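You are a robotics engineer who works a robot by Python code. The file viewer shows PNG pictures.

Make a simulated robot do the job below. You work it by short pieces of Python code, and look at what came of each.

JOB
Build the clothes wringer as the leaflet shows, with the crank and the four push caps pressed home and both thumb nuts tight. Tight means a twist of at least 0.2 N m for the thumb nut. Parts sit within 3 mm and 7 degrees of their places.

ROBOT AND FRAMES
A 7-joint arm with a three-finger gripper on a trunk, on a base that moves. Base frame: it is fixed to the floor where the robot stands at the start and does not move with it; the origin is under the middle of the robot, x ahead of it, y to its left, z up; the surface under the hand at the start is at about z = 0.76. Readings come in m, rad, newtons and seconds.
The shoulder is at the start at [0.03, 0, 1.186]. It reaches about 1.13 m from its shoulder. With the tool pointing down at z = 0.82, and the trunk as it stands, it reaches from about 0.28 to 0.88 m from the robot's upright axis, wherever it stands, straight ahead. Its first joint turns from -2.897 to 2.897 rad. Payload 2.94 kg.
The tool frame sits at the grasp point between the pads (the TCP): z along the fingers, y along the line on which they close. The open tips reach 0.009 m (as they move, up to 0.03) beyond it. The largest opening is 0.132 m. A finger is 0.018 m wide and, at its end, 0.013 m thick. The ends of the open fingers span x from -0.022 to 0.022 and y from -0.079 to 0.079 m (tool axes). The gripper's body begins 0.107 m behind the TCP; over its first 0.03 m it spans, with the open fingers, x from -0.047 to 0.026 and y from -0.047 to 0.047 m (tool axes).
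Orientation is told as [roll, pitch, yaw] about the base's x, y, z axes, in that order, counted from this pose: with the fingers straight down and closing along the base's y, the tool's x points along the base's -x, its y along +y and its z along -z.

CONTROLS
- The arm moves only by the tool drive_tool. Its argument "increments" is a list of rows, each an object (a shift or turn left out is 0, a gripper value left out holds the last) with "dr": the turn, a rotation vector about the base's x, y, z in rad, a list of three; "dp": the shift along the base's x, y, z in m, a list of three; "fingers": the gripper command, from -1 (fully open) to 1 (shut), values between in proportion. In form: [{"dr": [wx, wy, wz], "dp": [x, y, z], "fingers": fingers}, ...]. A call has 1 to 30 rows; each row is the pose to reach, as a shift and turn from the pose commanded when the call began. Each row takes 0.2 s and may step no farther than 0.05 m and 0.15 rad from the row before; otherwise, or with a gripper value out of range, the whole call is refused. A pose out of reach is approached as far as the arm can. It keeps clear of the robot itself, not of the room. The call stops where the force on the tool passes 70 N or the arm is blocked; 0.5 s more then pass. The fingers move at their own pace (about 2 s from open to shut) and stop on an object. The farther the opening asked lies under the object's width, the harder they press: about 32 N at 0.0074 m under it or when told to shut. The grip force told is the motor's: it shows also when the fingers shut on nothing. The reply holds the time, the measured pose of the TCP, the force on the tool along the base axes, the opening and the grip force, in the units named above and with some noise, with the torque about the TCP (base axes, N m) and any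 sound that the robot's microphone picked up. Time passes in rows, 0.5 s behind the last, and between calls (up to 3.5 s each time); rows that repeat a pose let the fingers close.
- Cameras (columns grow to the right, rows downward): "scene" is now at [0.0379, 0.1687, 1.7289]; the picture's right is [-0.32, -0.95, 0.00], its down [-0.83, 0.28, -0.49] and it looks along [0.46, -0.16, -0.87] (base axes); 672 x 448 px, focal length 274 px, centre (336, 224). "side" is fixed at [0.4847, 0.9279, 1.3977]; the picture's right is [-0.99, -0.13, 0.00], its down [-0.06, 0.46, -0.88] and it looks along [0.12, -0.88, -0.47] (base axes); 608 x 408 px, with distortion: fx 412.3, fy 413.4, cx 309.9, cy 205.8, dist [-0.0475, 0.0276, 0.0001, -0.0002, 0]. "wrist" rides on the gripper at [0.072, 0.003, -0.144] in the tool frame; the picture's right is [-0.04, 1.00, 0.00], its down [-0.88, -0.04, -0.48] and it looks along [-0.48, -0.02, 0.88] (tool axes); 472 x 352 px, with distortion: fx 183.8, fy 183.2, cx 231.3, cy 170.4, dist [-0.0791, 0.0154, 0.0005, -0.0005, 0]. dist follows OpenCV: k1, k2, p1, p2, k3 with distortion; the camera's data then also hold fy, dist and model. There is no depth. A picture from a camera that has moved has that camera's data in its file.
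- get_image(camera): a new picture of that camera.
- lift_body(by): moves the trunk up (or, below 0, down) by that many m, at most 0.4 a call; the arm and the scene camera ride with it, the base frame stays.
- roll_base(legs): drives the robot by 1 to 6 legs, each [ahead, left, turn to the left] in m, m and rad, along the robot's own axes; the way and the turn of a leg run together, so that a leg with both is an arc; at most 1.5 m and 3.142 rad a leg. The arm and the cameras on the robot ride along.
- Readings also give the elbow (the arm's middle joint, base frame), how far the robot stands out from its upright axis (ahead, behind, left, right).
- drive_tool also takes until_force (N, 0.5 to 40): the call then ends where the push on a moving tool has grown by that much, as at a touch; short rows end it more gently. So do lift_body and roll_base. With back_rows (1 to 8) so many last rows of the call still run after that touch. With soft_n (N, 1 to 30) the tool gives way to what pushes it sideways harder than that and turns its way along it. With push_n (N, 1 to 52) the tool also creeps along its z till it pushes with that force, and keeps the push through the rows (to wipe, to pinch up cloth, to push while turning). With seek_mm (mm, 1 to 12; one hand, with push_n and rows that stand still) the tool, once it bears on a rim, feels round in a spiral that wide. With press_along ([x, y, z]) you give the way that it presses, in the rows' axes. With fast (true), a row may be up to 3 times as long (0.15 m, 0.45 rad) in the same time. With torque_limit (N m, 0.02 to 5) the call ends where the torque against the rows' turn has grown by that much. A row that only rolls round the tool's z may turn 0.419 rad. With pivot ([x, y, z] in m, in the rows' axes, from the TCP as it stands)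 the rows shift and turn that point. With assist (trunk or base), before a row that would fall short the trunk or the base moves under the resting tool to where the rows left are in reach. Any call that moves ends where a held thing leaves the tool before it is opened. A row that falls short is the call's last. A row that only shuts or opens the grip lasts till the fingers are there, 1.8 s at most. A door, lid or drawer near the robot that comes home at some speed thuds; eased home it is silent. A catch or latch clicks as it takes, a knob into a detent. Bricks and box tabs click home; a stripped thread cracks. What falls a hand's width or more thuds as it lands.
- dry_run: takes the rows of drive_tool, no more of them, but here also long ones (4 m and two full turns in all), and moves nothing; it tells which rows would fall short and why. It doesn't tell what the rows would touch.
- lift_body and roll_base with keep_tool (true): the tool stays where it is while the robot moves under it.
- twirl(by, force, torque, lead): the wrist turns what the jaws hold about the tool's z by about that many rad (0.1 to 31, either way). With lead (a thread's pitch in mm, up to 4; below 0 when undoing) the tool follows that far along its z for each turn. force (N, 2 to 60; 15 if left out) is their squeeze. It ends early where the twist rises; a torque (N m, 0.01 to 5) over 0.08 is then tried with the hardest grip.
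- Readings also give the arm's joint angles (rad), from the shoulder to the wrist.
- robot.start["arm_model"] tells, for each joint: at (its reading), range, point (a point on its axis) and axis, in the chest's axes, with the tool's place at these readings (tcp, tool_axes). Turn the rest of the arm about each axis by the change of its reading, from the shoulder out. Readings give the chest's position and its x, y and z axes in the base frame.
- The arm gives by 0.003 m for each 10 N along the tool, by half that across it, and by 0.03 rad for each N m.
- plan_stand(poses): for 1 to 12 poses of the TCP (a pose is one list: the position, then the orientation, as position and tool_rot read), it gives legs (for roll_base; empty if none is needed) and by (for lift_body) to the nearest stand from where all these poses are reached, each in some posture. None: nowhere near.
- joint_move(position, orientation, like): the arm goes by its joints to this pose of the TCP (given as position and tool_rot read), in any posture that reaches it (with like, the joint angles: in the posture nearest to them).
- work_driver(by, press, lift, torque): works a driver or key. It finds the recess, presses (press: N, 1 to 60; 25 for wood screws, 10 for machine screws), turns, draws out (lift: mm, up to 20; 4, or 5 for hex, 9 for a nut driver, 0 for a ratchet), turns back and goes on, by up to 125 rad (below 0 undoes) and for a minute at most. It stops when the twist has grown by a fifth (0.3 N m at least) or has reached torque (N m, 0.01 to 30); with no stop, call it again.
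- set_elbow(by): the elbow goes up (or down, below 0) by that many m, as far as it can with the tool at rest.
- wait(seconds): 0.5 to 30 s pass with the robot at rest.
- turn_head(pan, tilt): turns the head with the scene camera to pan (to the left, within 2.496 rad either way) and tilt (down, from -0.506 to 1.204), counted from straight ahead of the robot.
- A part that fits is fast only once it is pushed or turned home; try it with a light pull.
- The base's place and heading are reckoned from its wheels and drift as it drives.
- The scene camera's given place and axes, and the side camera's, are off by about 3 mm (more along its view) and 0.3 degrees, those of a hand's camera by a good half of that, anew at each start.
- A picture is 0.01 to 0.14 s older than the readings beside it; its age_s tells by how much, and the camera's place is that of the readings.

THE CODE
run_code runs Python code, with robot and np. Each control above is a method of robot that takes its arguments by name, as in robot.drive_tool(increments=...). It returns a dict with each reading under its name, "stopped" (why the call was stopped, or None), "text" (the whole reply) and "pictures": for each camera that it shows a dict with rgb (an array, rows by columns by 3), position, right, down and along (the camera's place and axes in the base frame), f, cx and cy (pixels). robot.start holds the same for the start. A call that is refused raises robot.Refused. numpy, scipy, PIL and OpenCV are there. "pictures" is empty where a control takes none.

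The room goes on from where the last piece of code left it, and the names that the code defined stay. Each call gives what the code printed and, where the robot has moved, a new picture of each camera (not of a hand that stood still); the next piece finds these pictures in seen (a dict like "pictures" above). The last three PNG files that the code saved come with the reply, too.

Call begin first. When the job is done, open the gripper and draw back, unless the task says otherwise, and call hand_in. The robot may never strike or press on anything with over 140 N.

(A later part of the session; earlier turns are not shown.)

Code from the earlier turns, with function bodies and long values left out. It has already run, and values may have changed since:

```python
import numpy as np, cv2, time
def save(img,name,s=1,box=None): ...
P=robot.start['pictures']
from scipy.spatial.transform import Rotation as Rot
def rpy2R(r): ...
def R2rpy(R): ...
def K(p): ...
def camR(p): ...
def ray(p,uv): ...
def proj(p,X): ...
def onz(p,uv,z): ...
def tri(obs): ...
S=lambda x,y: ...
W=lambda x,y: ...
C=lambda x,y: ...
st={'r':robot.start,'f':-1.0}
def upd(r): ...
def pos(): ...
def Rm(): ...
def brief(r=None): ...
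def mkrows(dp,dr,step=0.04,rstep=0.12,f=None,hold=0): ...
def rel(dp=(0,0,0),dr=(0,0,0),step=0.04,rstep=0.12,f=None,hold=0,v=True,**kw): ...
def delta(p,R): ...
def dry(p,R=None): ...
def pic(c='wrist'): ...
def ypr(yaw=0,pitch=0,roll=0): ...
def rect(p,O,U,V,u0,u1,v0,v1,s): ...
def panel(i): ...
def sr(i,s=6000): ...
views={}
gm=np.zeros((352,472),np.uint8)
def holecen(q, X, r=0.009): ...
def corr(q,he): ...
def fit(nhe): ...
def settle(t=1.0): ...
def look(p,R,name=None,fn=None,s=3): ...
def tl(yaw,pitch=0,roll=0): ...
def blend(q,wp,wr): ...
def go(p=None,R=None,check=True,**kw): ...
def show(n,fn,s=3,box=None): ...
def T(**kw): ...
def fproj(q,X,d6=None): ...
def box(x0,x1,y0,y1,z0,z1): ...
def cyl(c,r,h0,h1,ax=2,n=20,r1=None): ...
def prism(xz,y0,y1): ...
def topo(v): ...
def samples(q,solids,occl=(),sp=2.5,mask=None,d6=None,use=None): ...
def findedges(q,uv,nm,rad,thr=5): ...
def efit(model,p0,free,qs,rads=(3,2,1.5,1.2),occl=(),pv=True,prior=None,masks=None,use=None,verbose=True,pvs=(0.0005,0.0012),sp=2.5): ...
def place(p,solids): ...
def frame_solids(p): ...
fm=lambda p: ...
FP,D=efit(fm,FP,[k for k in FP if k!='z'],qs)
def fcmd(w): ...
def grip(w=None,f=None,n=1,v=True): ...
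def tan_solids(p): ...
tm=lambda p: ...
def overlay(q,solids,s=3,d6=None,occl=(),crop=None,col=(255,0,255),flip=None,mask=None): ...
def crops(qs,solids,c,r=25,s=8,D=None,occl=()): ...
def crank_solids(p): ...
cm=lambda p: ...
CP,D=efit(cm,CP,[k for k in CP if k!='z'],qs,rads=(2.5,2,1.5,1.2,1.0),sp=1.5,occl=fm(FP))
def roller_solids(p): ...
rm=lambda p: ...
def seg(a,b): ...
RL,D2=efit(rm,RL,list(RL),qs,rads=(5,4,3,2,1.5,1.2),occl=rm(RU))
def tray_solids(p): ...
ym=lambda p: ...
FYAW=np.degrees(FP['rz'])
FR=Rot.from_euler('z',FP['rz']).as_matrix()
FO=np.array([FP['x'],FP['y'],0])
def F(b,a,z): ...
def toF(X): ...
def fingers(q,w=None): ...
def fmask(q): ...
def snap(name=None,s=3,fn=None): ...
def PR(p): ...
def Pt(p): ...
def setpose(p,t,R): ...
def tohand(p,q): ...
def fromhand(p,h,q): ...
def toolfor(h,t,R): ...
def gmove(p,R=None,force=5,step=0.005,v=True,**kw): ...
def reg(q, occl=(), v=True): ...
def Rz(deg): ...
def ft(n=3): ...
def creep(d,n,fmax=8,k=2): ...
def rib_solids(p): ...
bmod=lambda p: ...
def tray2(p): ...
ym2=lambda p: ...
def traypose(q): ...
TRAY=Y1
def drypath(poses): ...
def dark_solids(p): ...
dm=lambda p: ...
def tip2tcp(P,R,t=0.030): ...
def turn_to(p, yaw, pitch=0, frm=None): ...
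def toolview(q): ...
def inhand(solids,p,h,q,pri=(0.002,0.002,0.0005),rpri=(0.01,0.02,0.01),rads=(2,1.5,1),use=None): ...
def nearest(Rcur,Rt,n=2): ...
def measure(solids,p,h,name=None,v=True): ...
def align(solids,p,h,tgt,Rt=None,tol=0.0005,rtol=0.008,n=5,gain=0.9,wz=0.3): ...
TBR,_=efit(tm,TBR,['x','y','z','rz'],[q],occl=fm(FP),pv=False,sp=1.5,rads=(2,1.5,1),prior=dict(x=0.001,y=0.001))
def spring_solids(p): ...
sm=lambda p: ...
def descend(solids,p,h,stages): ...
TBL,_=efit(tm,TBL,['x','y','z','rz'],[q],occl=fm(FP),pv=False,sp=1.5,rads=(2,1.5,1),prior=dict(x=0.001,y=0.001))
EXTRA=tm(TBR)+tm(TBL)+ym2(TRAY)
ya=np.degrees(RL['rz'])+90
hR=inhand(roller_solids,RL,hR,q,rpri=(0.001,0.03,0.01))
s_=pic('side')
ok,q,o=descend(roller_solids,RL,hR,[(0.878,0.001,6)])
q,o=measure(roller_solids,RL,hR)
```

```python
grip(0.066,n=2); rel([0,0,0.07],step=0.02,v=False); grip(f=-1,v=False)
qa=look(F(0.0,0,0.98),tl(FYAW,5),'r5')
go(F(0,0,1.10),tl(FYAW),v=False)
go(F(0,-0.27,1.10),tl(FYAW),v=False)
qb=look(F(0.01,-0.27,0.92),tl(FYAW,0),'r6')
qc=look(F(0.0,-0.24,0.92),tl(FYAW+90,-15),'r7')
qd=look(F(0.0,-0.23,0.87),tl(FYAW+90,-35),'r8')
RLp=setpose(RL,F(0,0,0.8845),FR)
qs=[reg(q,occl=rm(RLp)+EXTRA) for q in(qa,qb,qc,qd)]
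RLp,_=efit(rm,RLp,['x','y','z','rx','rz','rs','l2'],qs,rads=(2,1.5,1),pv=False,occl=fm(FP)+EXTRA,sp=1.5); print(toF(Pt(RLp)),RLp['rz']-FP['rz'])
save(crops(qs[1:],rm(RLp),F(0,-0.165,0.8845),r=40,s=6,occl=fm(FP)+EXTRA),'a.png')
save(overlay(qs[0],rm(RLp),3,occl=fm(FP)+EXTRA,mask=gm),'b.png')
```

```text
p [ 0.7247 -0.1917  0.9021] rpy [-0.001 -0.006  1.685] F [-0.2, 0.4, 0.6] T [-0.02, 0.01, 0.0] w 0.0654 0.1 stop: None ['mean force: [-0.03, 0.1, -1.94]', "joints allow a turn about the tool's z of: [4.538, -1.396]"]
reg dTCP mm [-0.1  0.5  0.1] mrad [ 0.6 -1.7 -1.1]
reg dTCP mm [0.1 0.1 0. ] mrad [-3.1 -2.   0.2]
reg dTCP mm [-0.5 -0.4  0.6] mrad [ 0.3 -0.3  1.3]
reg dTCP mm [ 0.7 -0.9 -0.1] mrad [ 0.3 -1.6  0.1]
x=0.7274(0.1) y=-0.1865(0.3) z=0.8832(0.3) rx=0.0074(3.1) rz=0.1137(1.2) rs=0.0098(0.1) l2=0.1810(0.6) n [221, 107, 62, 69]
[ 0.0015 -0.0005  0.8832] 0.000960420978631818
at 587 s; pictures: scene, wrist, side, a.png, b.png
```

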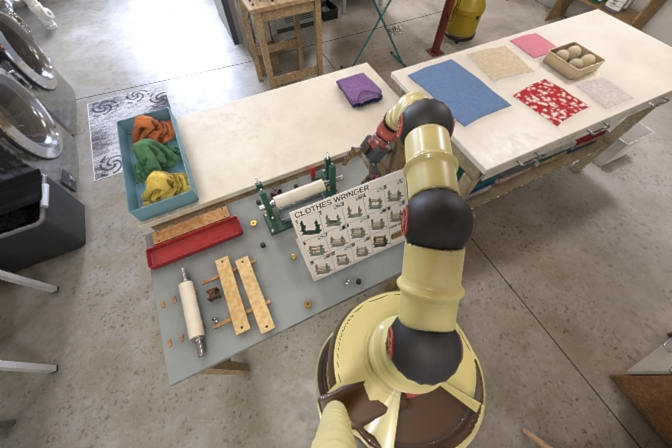

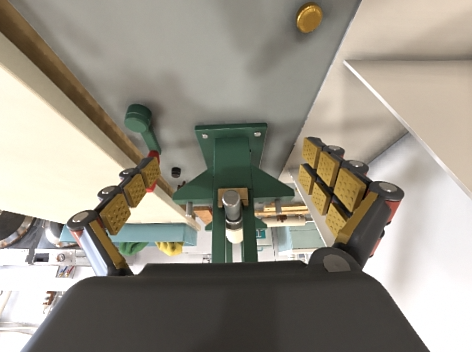

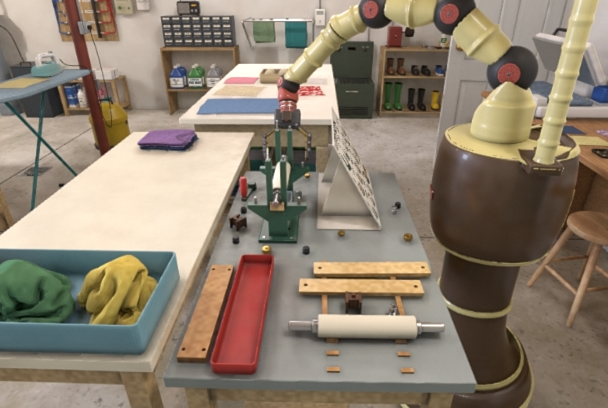

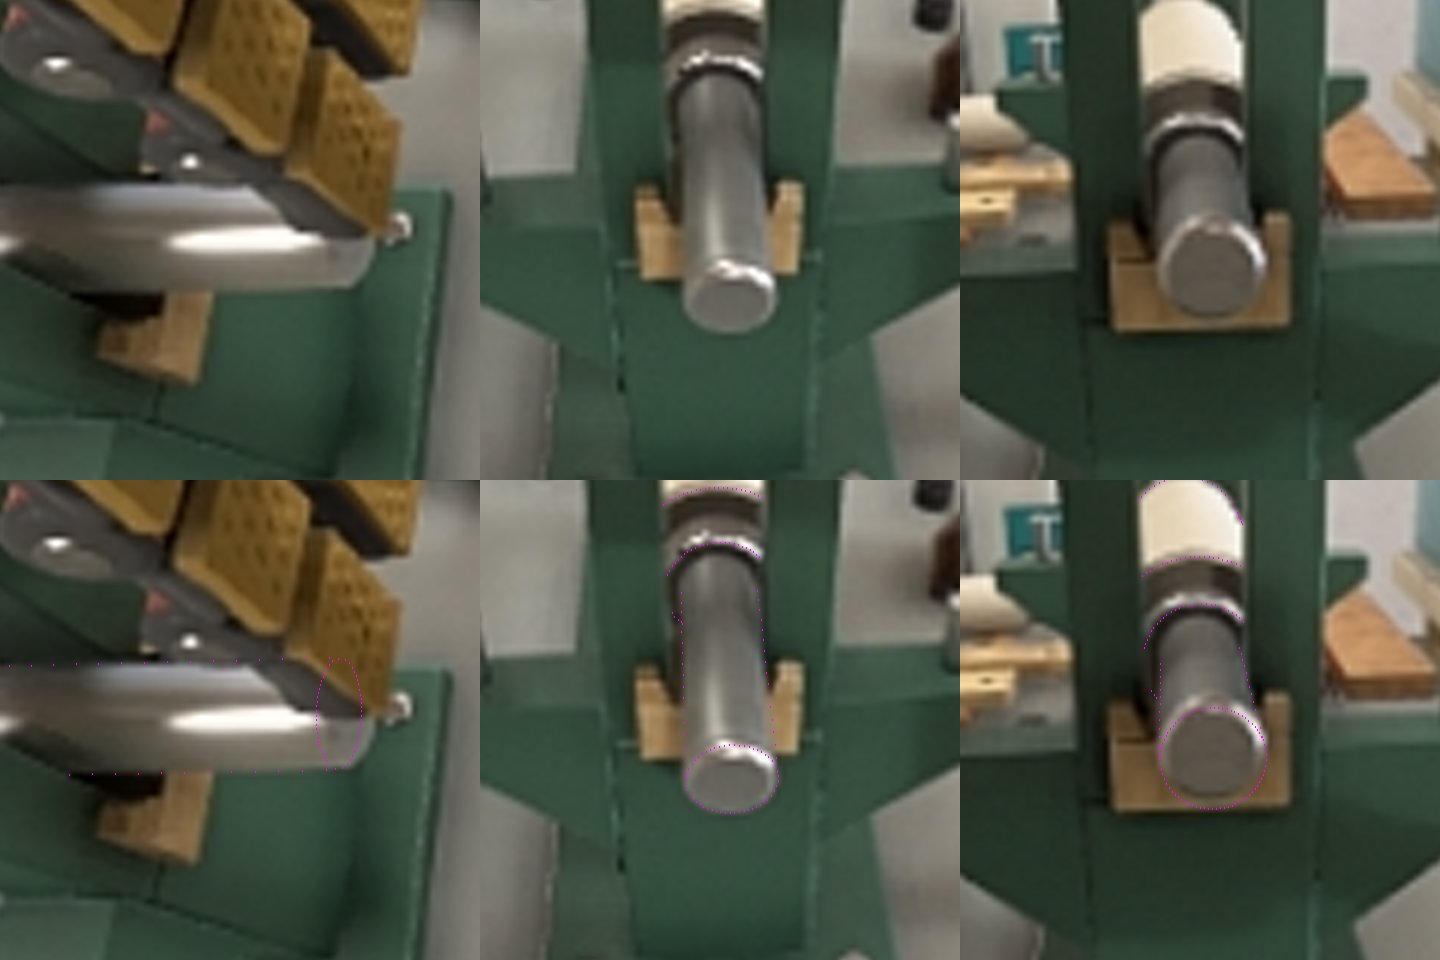

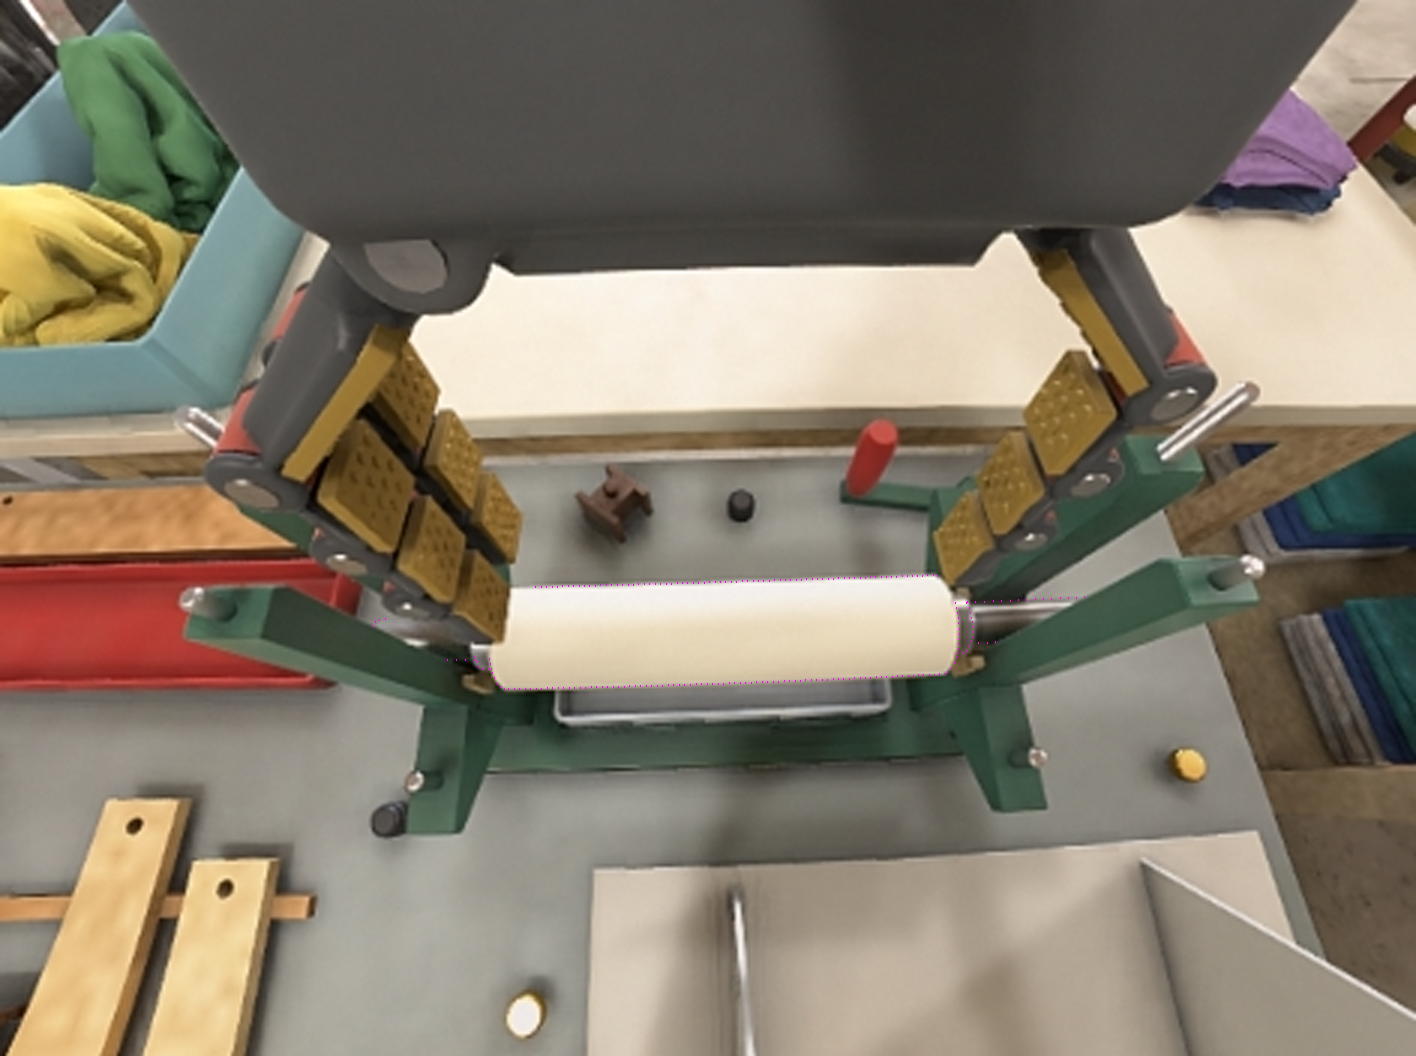

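```python
EXTRA=tm(TBR)+tm(TBL)+ym2(TRAY)+rm(RLp)
print(st['r']['text'])
LTL=np.array([0.567,-0.126,1.028]);LTR=np.array([0.605,-0.536,1.028])
def clearance():
    e=np.array(st['r']['elbow']); w=pos()-0.268*Rm()[:,2]
    A=e+np.linspace(0,1,60)[:,None]*(w-e); B=LTL+np.linspace(0,1,60)[:,None]*(LTR-LTL); C_=pos()+np.linspace(0.1,0.27,20)[:,None]*-Rm()[:,2]
    d=lambda A:np.linalg.norm(A[:,None]-B[None],axis=2).min()
    print('forearm axis to leaflet top %.3f, hand axis %.3f'%(d(A),d(C_)),'joints',st['r']['joint angles'])
clearance()
grip(0.045,v=False)
go(F(0.02,-0.27,0.95),tl(FYAW+90,-30),v=False); clearance()
Rs=Rm()
def rollz(R,deg): return R@Rz(deg)
for sgn in(1,-1):
    drypath([(pos(),rollz(Rs,sgn*90)),(pos(),rollz(Rs,sgn*175))])
```

```text
clock: 587.1
position: [0.7513, -0.4142, 0.8716]
tool_rot: [-0.003, -0.611, 1.681]
wrist_force: [0.4, -0.3, 1.1]
mean force: [0.11, 0.15, 0.15]
wrist_torque: [0.0, -0.02, 0.0]
gripper_width: 0.1315
gripper_force: 0.0
joint angles: [0.401, 0.902, 0.461, 0.969, 0.569, 1.192, -2.403]
elbow: [0.4583, -0.4356, 1.3516]
trunk travel left (down, up): [-0.271, 0.269]
robot x, y, heading: [0.0612, -0.2784, -0.003]
stands out: [0.785, 0.289, 0.272, 0.354]
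chest position: [0.067, -0.28, 1.206]
chest axes: [[1.0, -0.0009, -0.0062], [0.0009, 1.0, 0.0013], [0.0062, -0.0013, 1.0]]
head pan, tilt: [-0.332, 1.061]
forearm axis to leaflet top 0.153, hand axis 0.158 joints [0.401, 0.902, 0.461, 0.969, 0.569, 1.192, -2.403]
forearm axis to leaflet top 0.229, hand axis 0.178 joints [0.414, 0.853, 0.387, 0.932, 0.464, 1.274, -2.309]
7 every row is in reach
7 would fall short: row 3, 4, 5, 6, 7 (row 3: joint 4, 7 at its end (1 is at the shoulder); short by 0.001 m and 0.332 rad; another posture of the arm reaches the last pose; with assist the robot looks for a place from which the rows are in reach)
at 590 s; pictures: scene, wrist, side
```

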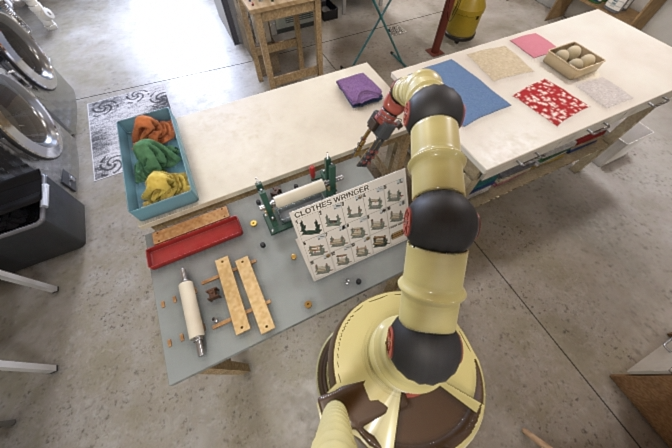

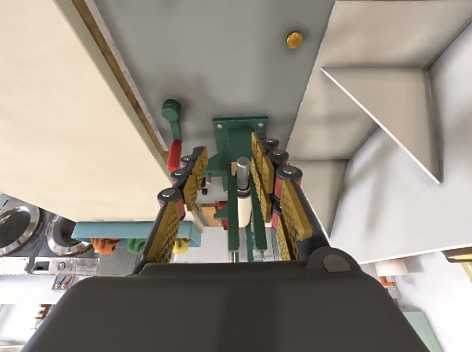

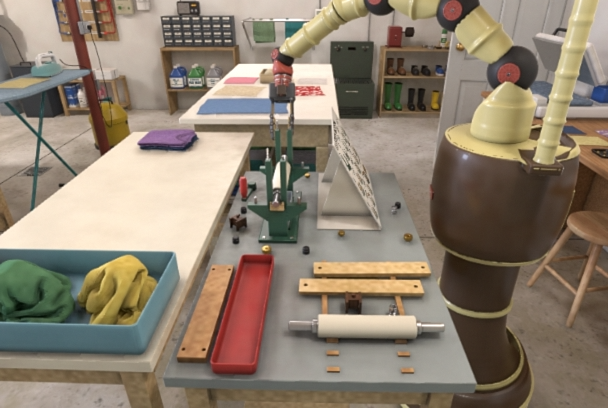

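```python
go(None,rollz(Rs,90),v=False); go(None,rollz(Rs,180),v=False); clearance()
go(F(0.0,-0.25,0.93),tl(FYAW-90,45),v=False); clearance()
go(F(0.0,-0.24,0.92),tl(FYAW-90,55),v=False); clearance()
dry(F(0,-0.225,0.895),tl(FYAW-90,60))
r=gmove(F(0.0,-0.225,0.897),tl(FYAW-90,60),step=0.01); clearance()
settle(); q=snap('c0'); q=reg(q,occl=EXTRA); save(overlay(q,rm(RLp)+fm(FP),3,mask=q['mask']),'a.png')
```

```text
forearm axis to leaflet top 0.230, hand axis 0.178 joints [0.414, 0.906, 0.257, 1.037, 0.471, 1.253, 0.813]
forearm axis to leaflet top 0.183, hand axis 0.160 joints [0.468, 1.002, 0.262, 0.997, 0.644, 1.41, 0.705]
forearm axis to leaflet top 0.150, hand axis 0.164 joints [0.487, 1.122, 0.236, 0.911, 0.74, 1.553, 0.686]
every row is in reach
p [ 0.7505 -0.4092  0.8977] rpy [ 0.008  1.044 -1.45 ] F [-0.3, -0.4, 0.2] T [0.0, -0.02, 0.03] w 0.0447 0.0 stop: None ["joints allow a turn about the tool's z of: [2.269, -3.665]"]
forearm axis to leaflet top 0.122, hand axis 0.169 joints [0.485, 1.183, 0.239, 0.881, 0.796, 1.592, 0.653]
reg dTCP mm [ 0.5 -1.3 -0.2] mrad [-2.2 -0.3  0.4]
at 602 s; pictures: scene, wrist, side, a.png
```

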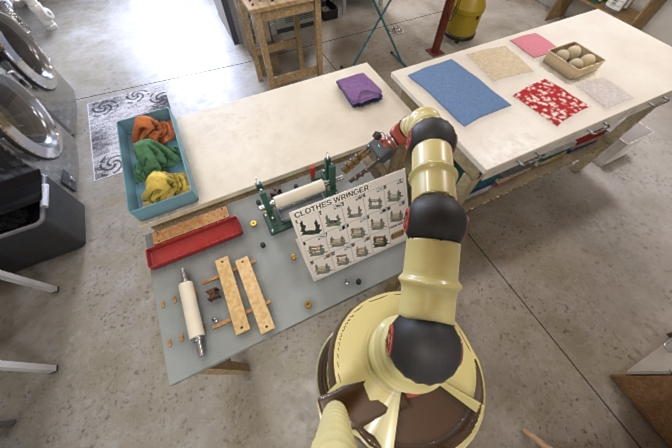

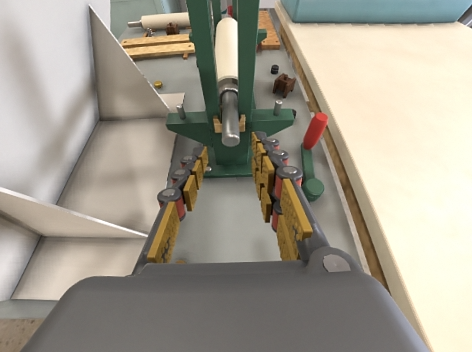

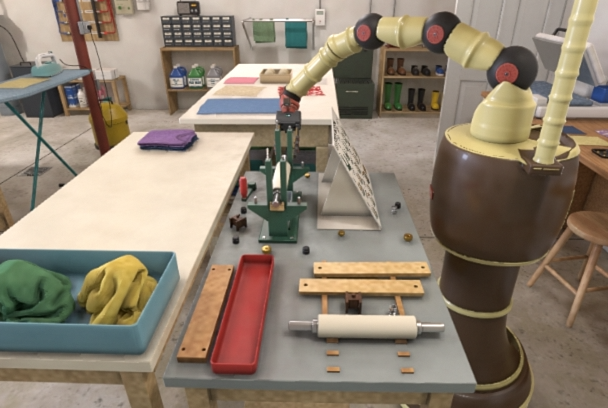

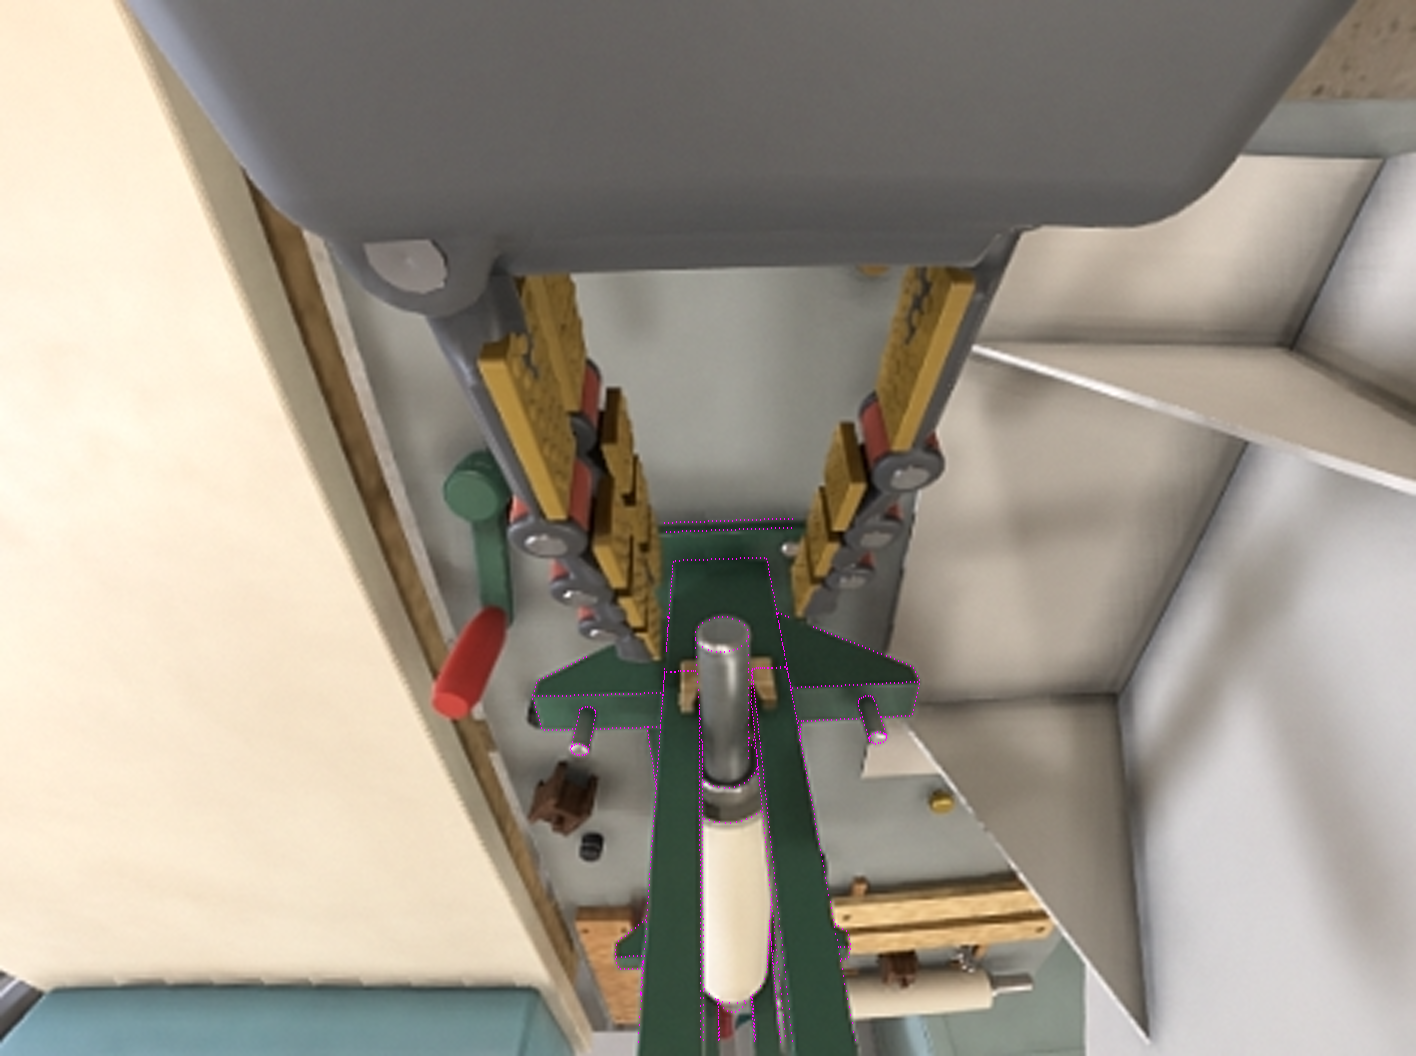

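```python
def shaft_solids(p): return [cyl((p['b'],p['zz']),p['r'],p['e']+p['c'],-0.112,ax=1,n=24),cyl((p['b'],p['zz']),p['r']-p['c'],p['e'],p['e']+p['c'],ax=1,n=24,r1=p['r'])]
shm=lambda p:[v@FR.T+FO for v in shaft_solids(p)]
SH=dict(b=0.0015,zz=0.884,r=0.0098,e=-0.183,c=0.001)
qs=[reg(views[n],occl=EXTRA,v=False) for n in('r6','r7','r8','c0')]
SH,_=efit(shm,SH,['b','zz','r','e'],qs,rads=(2,1.5,1),pv=False,occl=fm(FP),sp=1.0)
save(crops(qs,shm(SH),F(0,-0.175,0.884),r=22,s=9,occl=fm(FP)),'b.png')
go(F(0.02,-0.27,0.96),tl(FYAW-90,30),v=False)
Rs=Rm(); go(None,rollz(Rs,-90),v=False); go(None,rollz(Rs,-180),v=False)
ya=np.degrees(CP['rz'])+90; dv=Rz(ya)@[1,0,0]; tt=25
Rg=tl(ya,-tt)
tipP=np.array([CP['x'],CP['y'],0.760+0.0015+0.022*np.sin(np.radians(tt))])+0.004*dv
gp=tip2tcp(tipP,Rg); print(gp)
go(gp+[0,-0.04,0.12],Rg,v=False)
q=look(gp-0.05*Rg[:,2],Rg,'c1')
CP['ah']=0.008;CP['r0']=0.008
C1,_=efit(cm,CP,['x','y','rz'],[q],rads=(3,2,1.2),pv=False,sp=1.5)
save(overlay(q,cm(C1),3),'a.png')
```

```text
b=0.0012(0.1) zz=0.8843(0.2) r=0.0097(0.1) e=-0.1850(0.2) n [109, 156, 186, 192]
[ 0.8707 -0.3721  0.798 ]
x=0.8719(0.3) y=-0.3624(0.3) rz=-0.0331(3.8) n [233]
at 613 s; pictures: scene, wrist, side, b.png, a.png
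```

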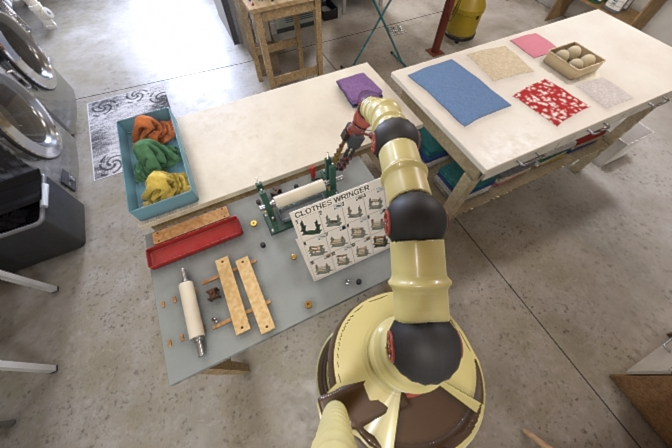

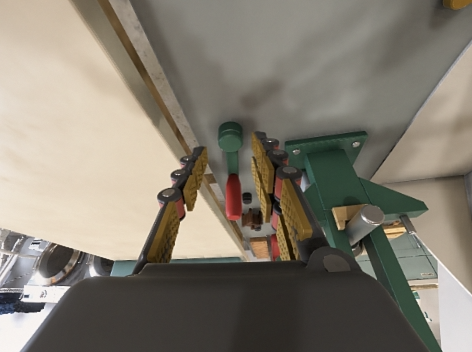

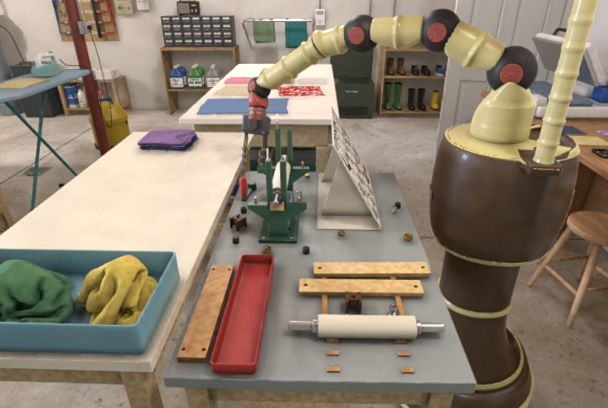

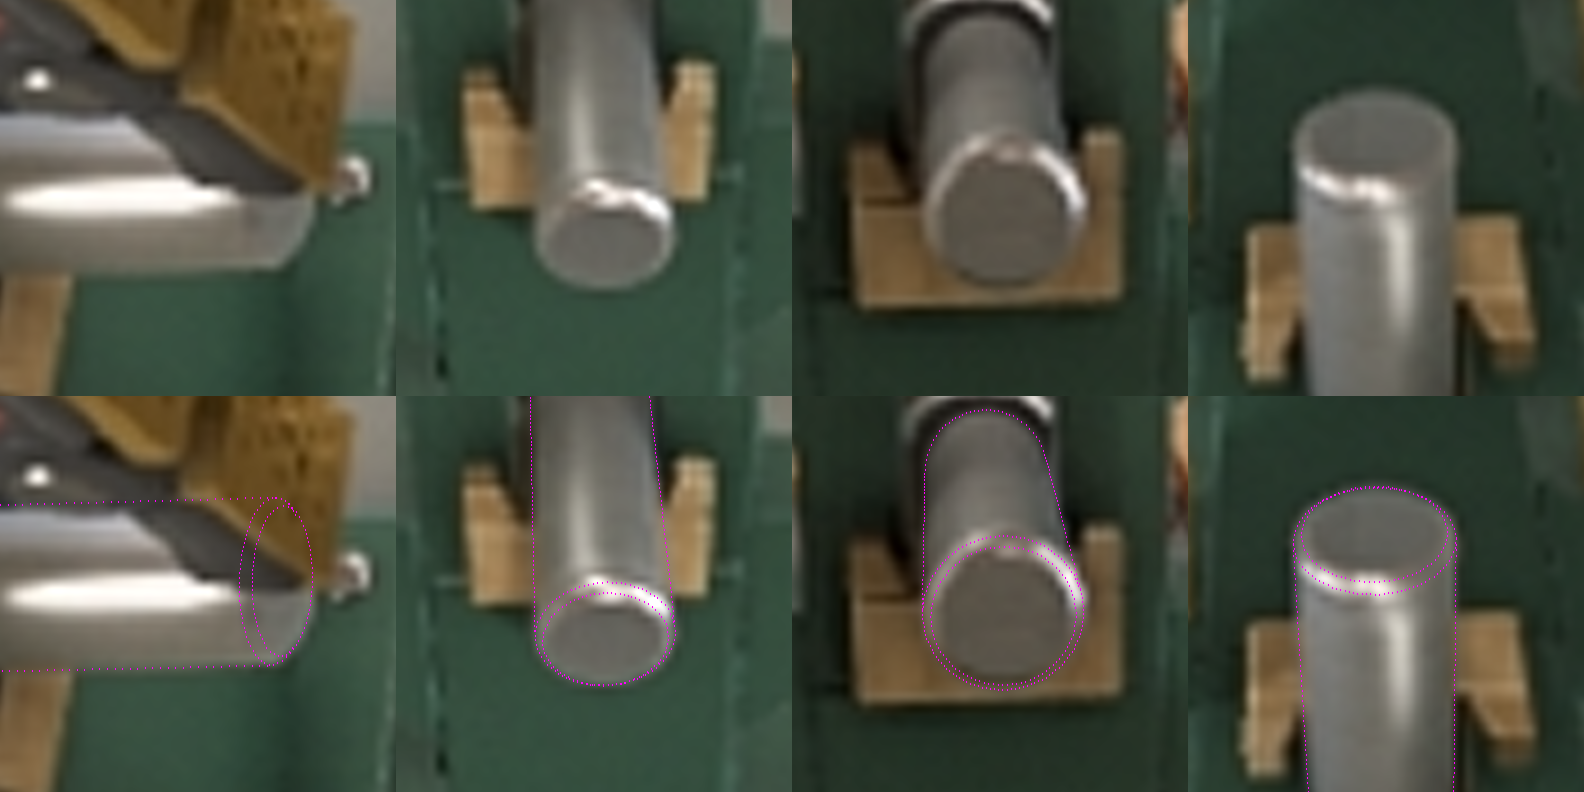

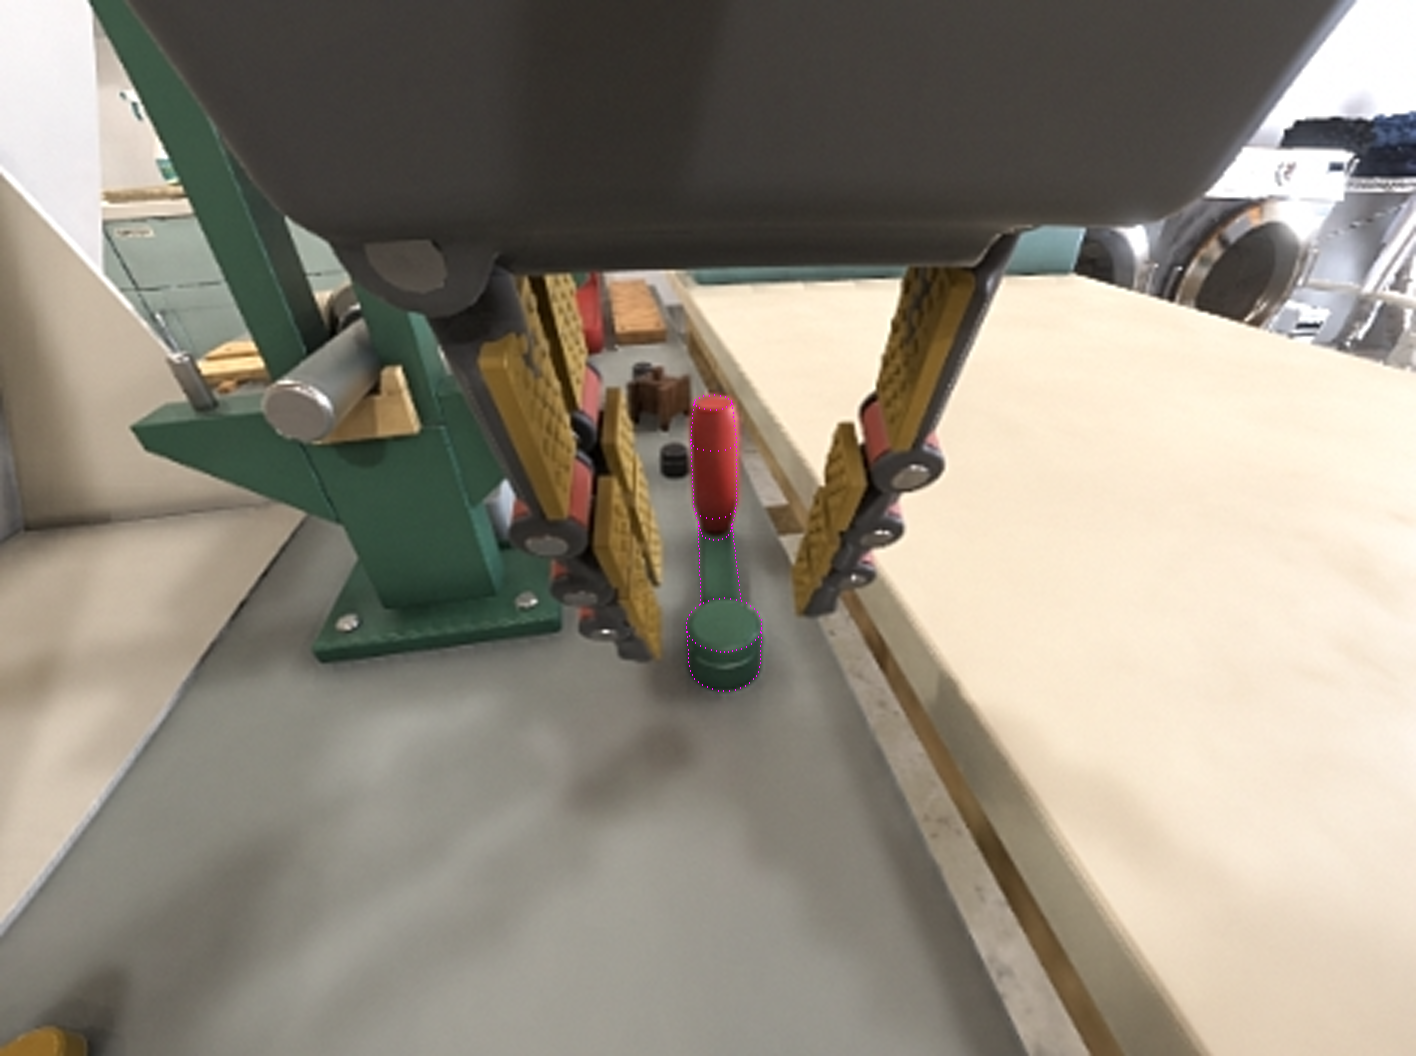

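```python
tipP=np.array([0.8715,-0.3630,tipP[2]])+0.004*dv; gp=tip2tcp(tipP,Rg)
r=gmove(gp-0.008*Rg[:,2],Rg,force=3,step=0.004); assert not r['stopped']
settle(); q0=snap('c2'); C1,_=efit(cm,CP,['x','y','rz'],[q0],rads=(2,1.2),pv=False,sp=1.5)
tipP=np.array([C1['x'],C1['y'],tipP[2]])+0.004*dv; gp=tip2tcp(tipP,Rg)
r=rel(gp-q0['tcp'],step=0.0015,until_force=3)
settle(); q0=snap('c2'); print(q0['tcp']-gp); C1,_=efit(cm,CP,['x','y','rz'],[q0],rads=(2,1.2),pv=False,sp=1.5)
grip(f=1,n=2); settle(); q1=snap('c3')
h0=tohand(C1,q1); h0[0][1]=-0.0003; print(h0)
rel([0,0,0.03],step=0.004); f,t=ft(); print(f@FR.T,t@FR.T); q=snap('c4')
hC=inhand(crank_solids,CP,h0,q,pri=(0.002,0.002,0.001),rpri=(0.03,0.08,0.03),rads=(4,3,2,1.2)); o=fromhand(CP,hC,q)
save(crops([q],cm(o),Pt(o)+[0,0.03,0.02],r=70,s=5),'a.png')
```

```text
p [ 0.8699 -0.3722  0.8067] rpy [-0.001 -0.435  1.529] F [0.1, 0.4, 0.1] T [-0.02, 0.02, 0.01] w 0.0447 0.1 stop: None ["joints allow a turn about the tool's z of: [5.061, -0.873]"]
x=0.8706(0.2) y=-0.3621(0.3) rz=-0.0391(2.9) n [269]
p [ 0.8687 -0.3735  0.7986] rpy [-0.001 -0.435  1.529] F [-0.5, -1.1, -0.2] T [0.01, -0.01, 0.0] w 0.0447 0.1 stop: None ["joints allow a turn about the tool's z of: [5.061, -0.873]"]
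[-0.0007 -0.0018  0.0007]
x=0.8702(0.2) y=-0.3622(0.3) rz=-0.0408(2.8) n [273]
p [ 0.8691 -0.3731  0.7984] rpy [-0.002 -0.431  1.53 ] F [0.1, 0.5, 0.2] T [-0.01, -0.03, -0.04] w 0.0315 32.2 stop: None ['mean force: [0.02, 0.19, -0.09]', "joints allow a turn about the tool's z of: [5.061, -0.873]"]
(array([ 0.0071, -0.0003,  0.0386]), array([[ 0.    , -0.908 , -0.4189],
       [-1.    ,  0.0013, -0.003 ],
       [ 0.0033,  0.4189, -0.908 ]]))
p [ 0.8708 -0.3718  0.8284] rpy [-0.003 -0.431  1.531] F [-0.1, -0.6, -0.3] T [-0.04, -0.01, -0.04] w 0.031 32.0 stop: None ["joints allow a turn about the tool's z of: [5.061, -1.047]"]
[ 0.6533 -0.1467 -0.5367] [ 0.02   -0.02   -0.0367]
x=0.0081(0.5) y=-0.0003(0.5) z=0.0386(0.9) rx=0.0035(10.4) ry=0.0205(7.9) rz=0.0127(5.5) n [235]
at 626 s; pictures: scene, wrist, side, a.png
```

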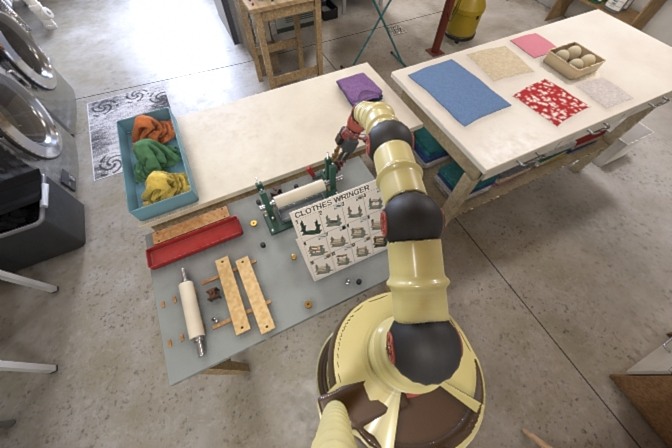

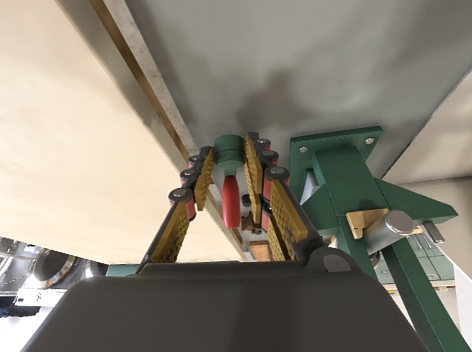

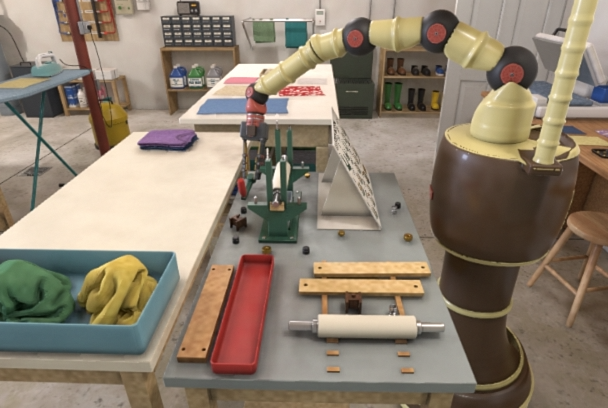

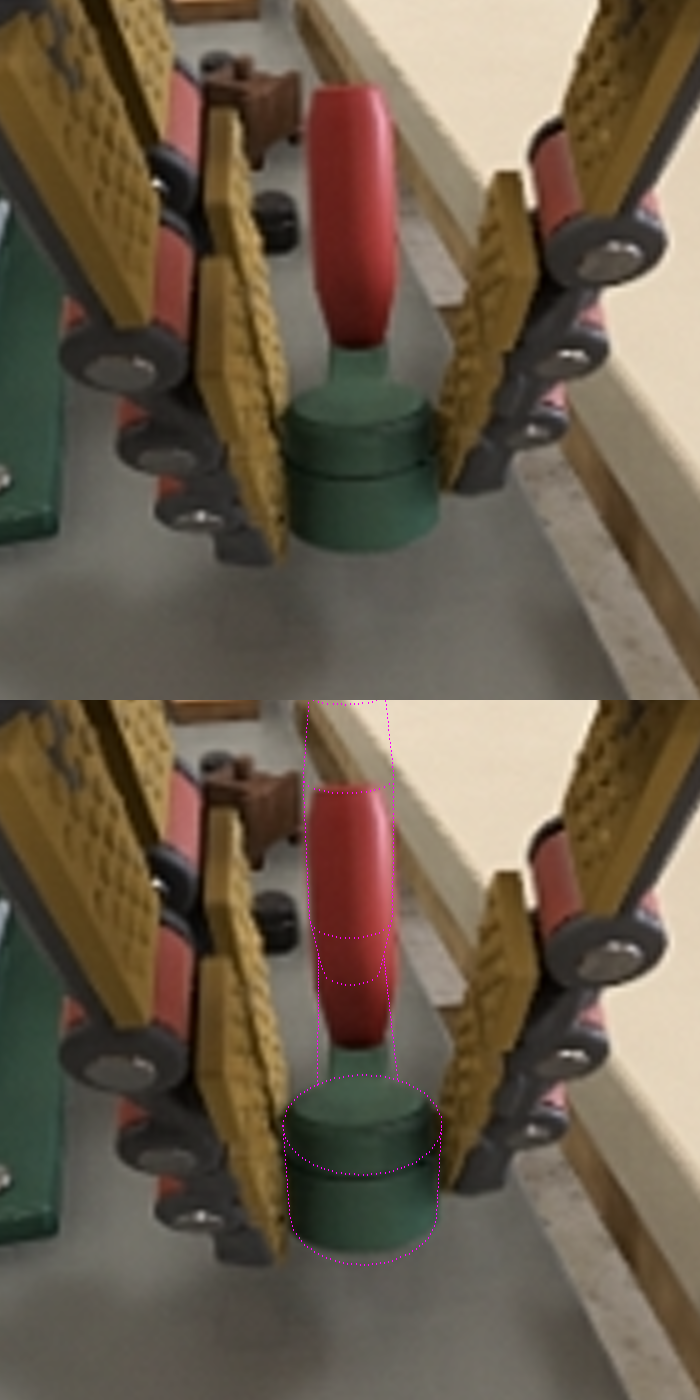

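```python
piv=np.array([0,0,0.026])
def rot_h(h,ang,piv): 
    Rr=Rot.from_rotvec([0,ang,0]).as_matrix(); return (piv+Rr@(h[0]-piv),Rr@h[1])
out=[]
for ang in(0.2,0.3,-0.3):
    h=inhand(crank_solids,CP,rot_h(h0,ang,piv),q,pri=(0.003,0.002,0.002),rpri=(0.03,0.08,0.03),rads=(4,3,2,1.2)); o=fromhand(CP,h,q)
    print(ang,Pt(o),o['rx'],(Pt(o)+PR(o)@[0,0.097,0])); out.append(overlay(q,cm(o),5,crop=(Pt(o)+[0,0.03,0.02],60)))
save(np.hstack(out),'a.png')
s_=pic('side'); save(np.hstack([P['side']['rgb'][150:215,225:275],s_['rgb'][150:215,225:275]]),'b.png',10)
print(ft(6))
```

```text
x=0.0094(0.6) y=-0.0002(0.5) z=0.0370(1.4) rx=0.0277(8.2) ry=0.0820(6.7) rz=0.0122(5.4) n [208]
0.2 [ 0.8714 -0.3642  0.7907] -0.2807648767674896 [ 0.8781 -0.2712  0.7638]
x=0.0104(0.6) y=-0.0002(0.5) z=0.0357(1.4) rx=0.0256(8.4) ry=0.0297(7.5) rz=0.0110(5.3) n [204]
0.3 [ 0.8713 -0.3657  0.7915] -0.32847189231868124 [ 0.8778 -0.2741  0.7602]
x=0.0032(0.7) y=-0.0007(0.7) z=0.0395(1.5) rx=-0.0138(7.9) ry=0.0468(19.3) rz=-0.0069(8.2) n [235]
-0.3 [ 0.8722 -0.3575  0.7911] 0.25413765795240906 [ 0.8752 -0.2637  0.8155]
(array([ 0.4061, -0.2204, -0.0117]), array([ 0.0086, -0.0278, -0.0533]))
at 629 s; pictures: scene, wrist, side, a.png, b.png
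```

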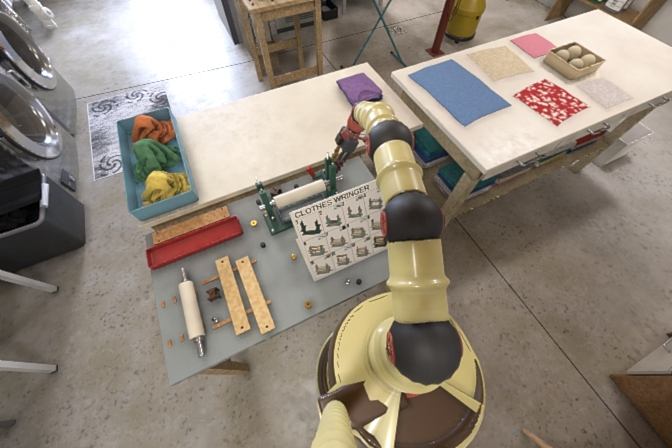

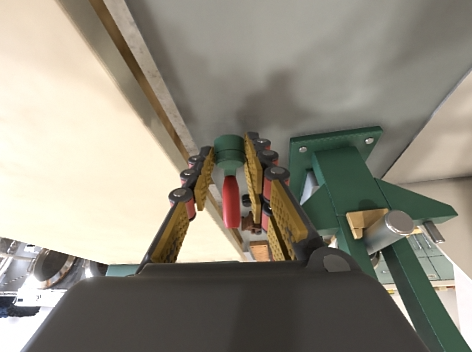

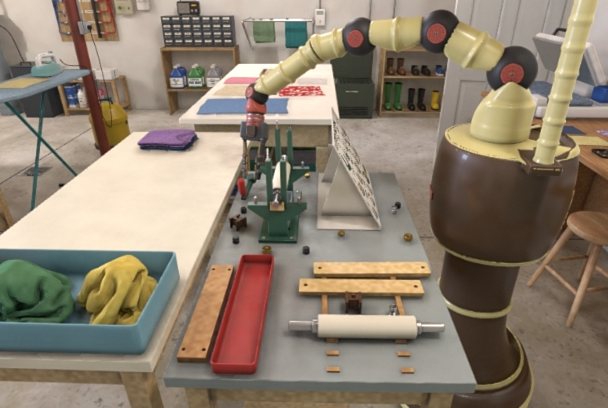

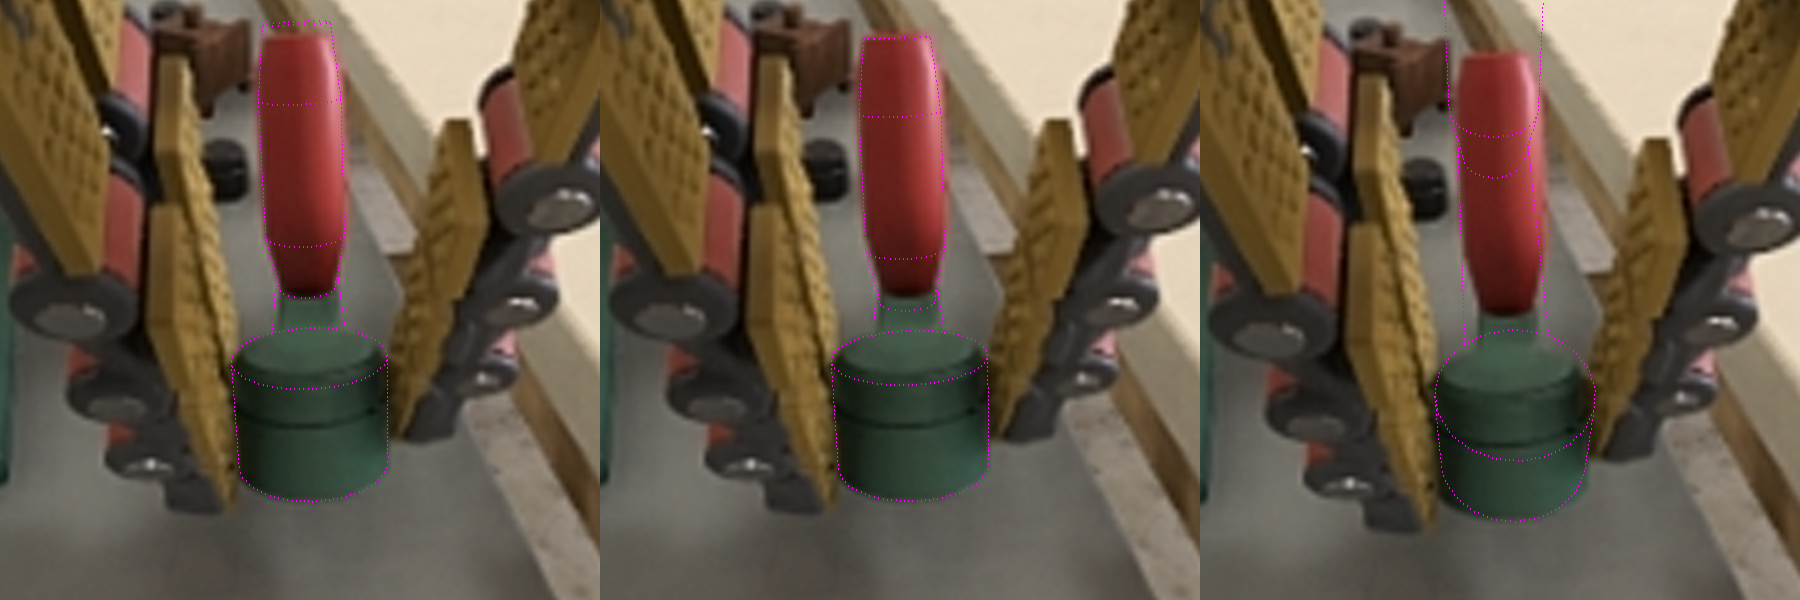

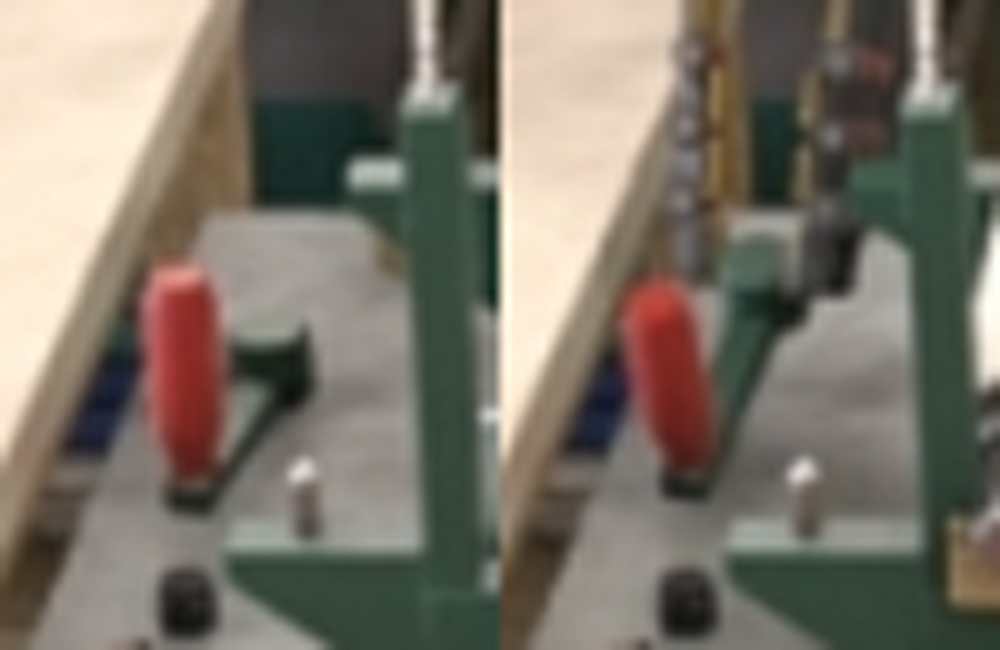

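```python
r=rel([0,0.001,-0.033],step=0.002,until_force=4)
grip(0.045,n=2)
rel([0,0,0.04],step=0.02,v=False)
Rg=tl(ya,0)
q=look([0.871,-0.366,0.85],Rg,'c5')
C1,_=efit(cm,C1,['x','y','rz'],[q],rads=(4,3,2,1.2),pv=False,sp=1.5)
save(crops([q],cm(C1),Pt(C1)+[0,0.03,0.02],r=70,s=5),'a.png')
```

```text
p [ 0.8698 -0.3713  0.798 ] rpy [-0.004 -0.435  1.53 ] F [0.3, -0.5, 1.0] T [0.03, -0.02, -0.06] w 0.031 31.9 stop: stopped in row 17: the force on the tool changed by as much as was asked; the commanded pose now lies on the row's line, as far along as the tool got ["joints allow a turn about the tool's z of: [5.061, -1.047]", "stopped in row 17: the force on the tool changed by as much as was asked; the commanded pose now lies on the row's line, as far along as the tool got"]
p [ 0.8707 -0.3714  0.7972] rpy [ 0.001 -0.436  1.529] F [-0.5, 0.0, -1.2] T [0.02, 0.03, -0.02] w 0.0453 0.1 stop: None ['mean force: [0.13, 0.26, 0.56]', "joints allow a turn about the tool's z of: [5.061, -1.047]"]
x=0.8711(0.3) y=-0.3626(0.2) rz=-0.0868(3.6) n [242]
at 638 s; pictures: scene, wrist, side, a.png
```

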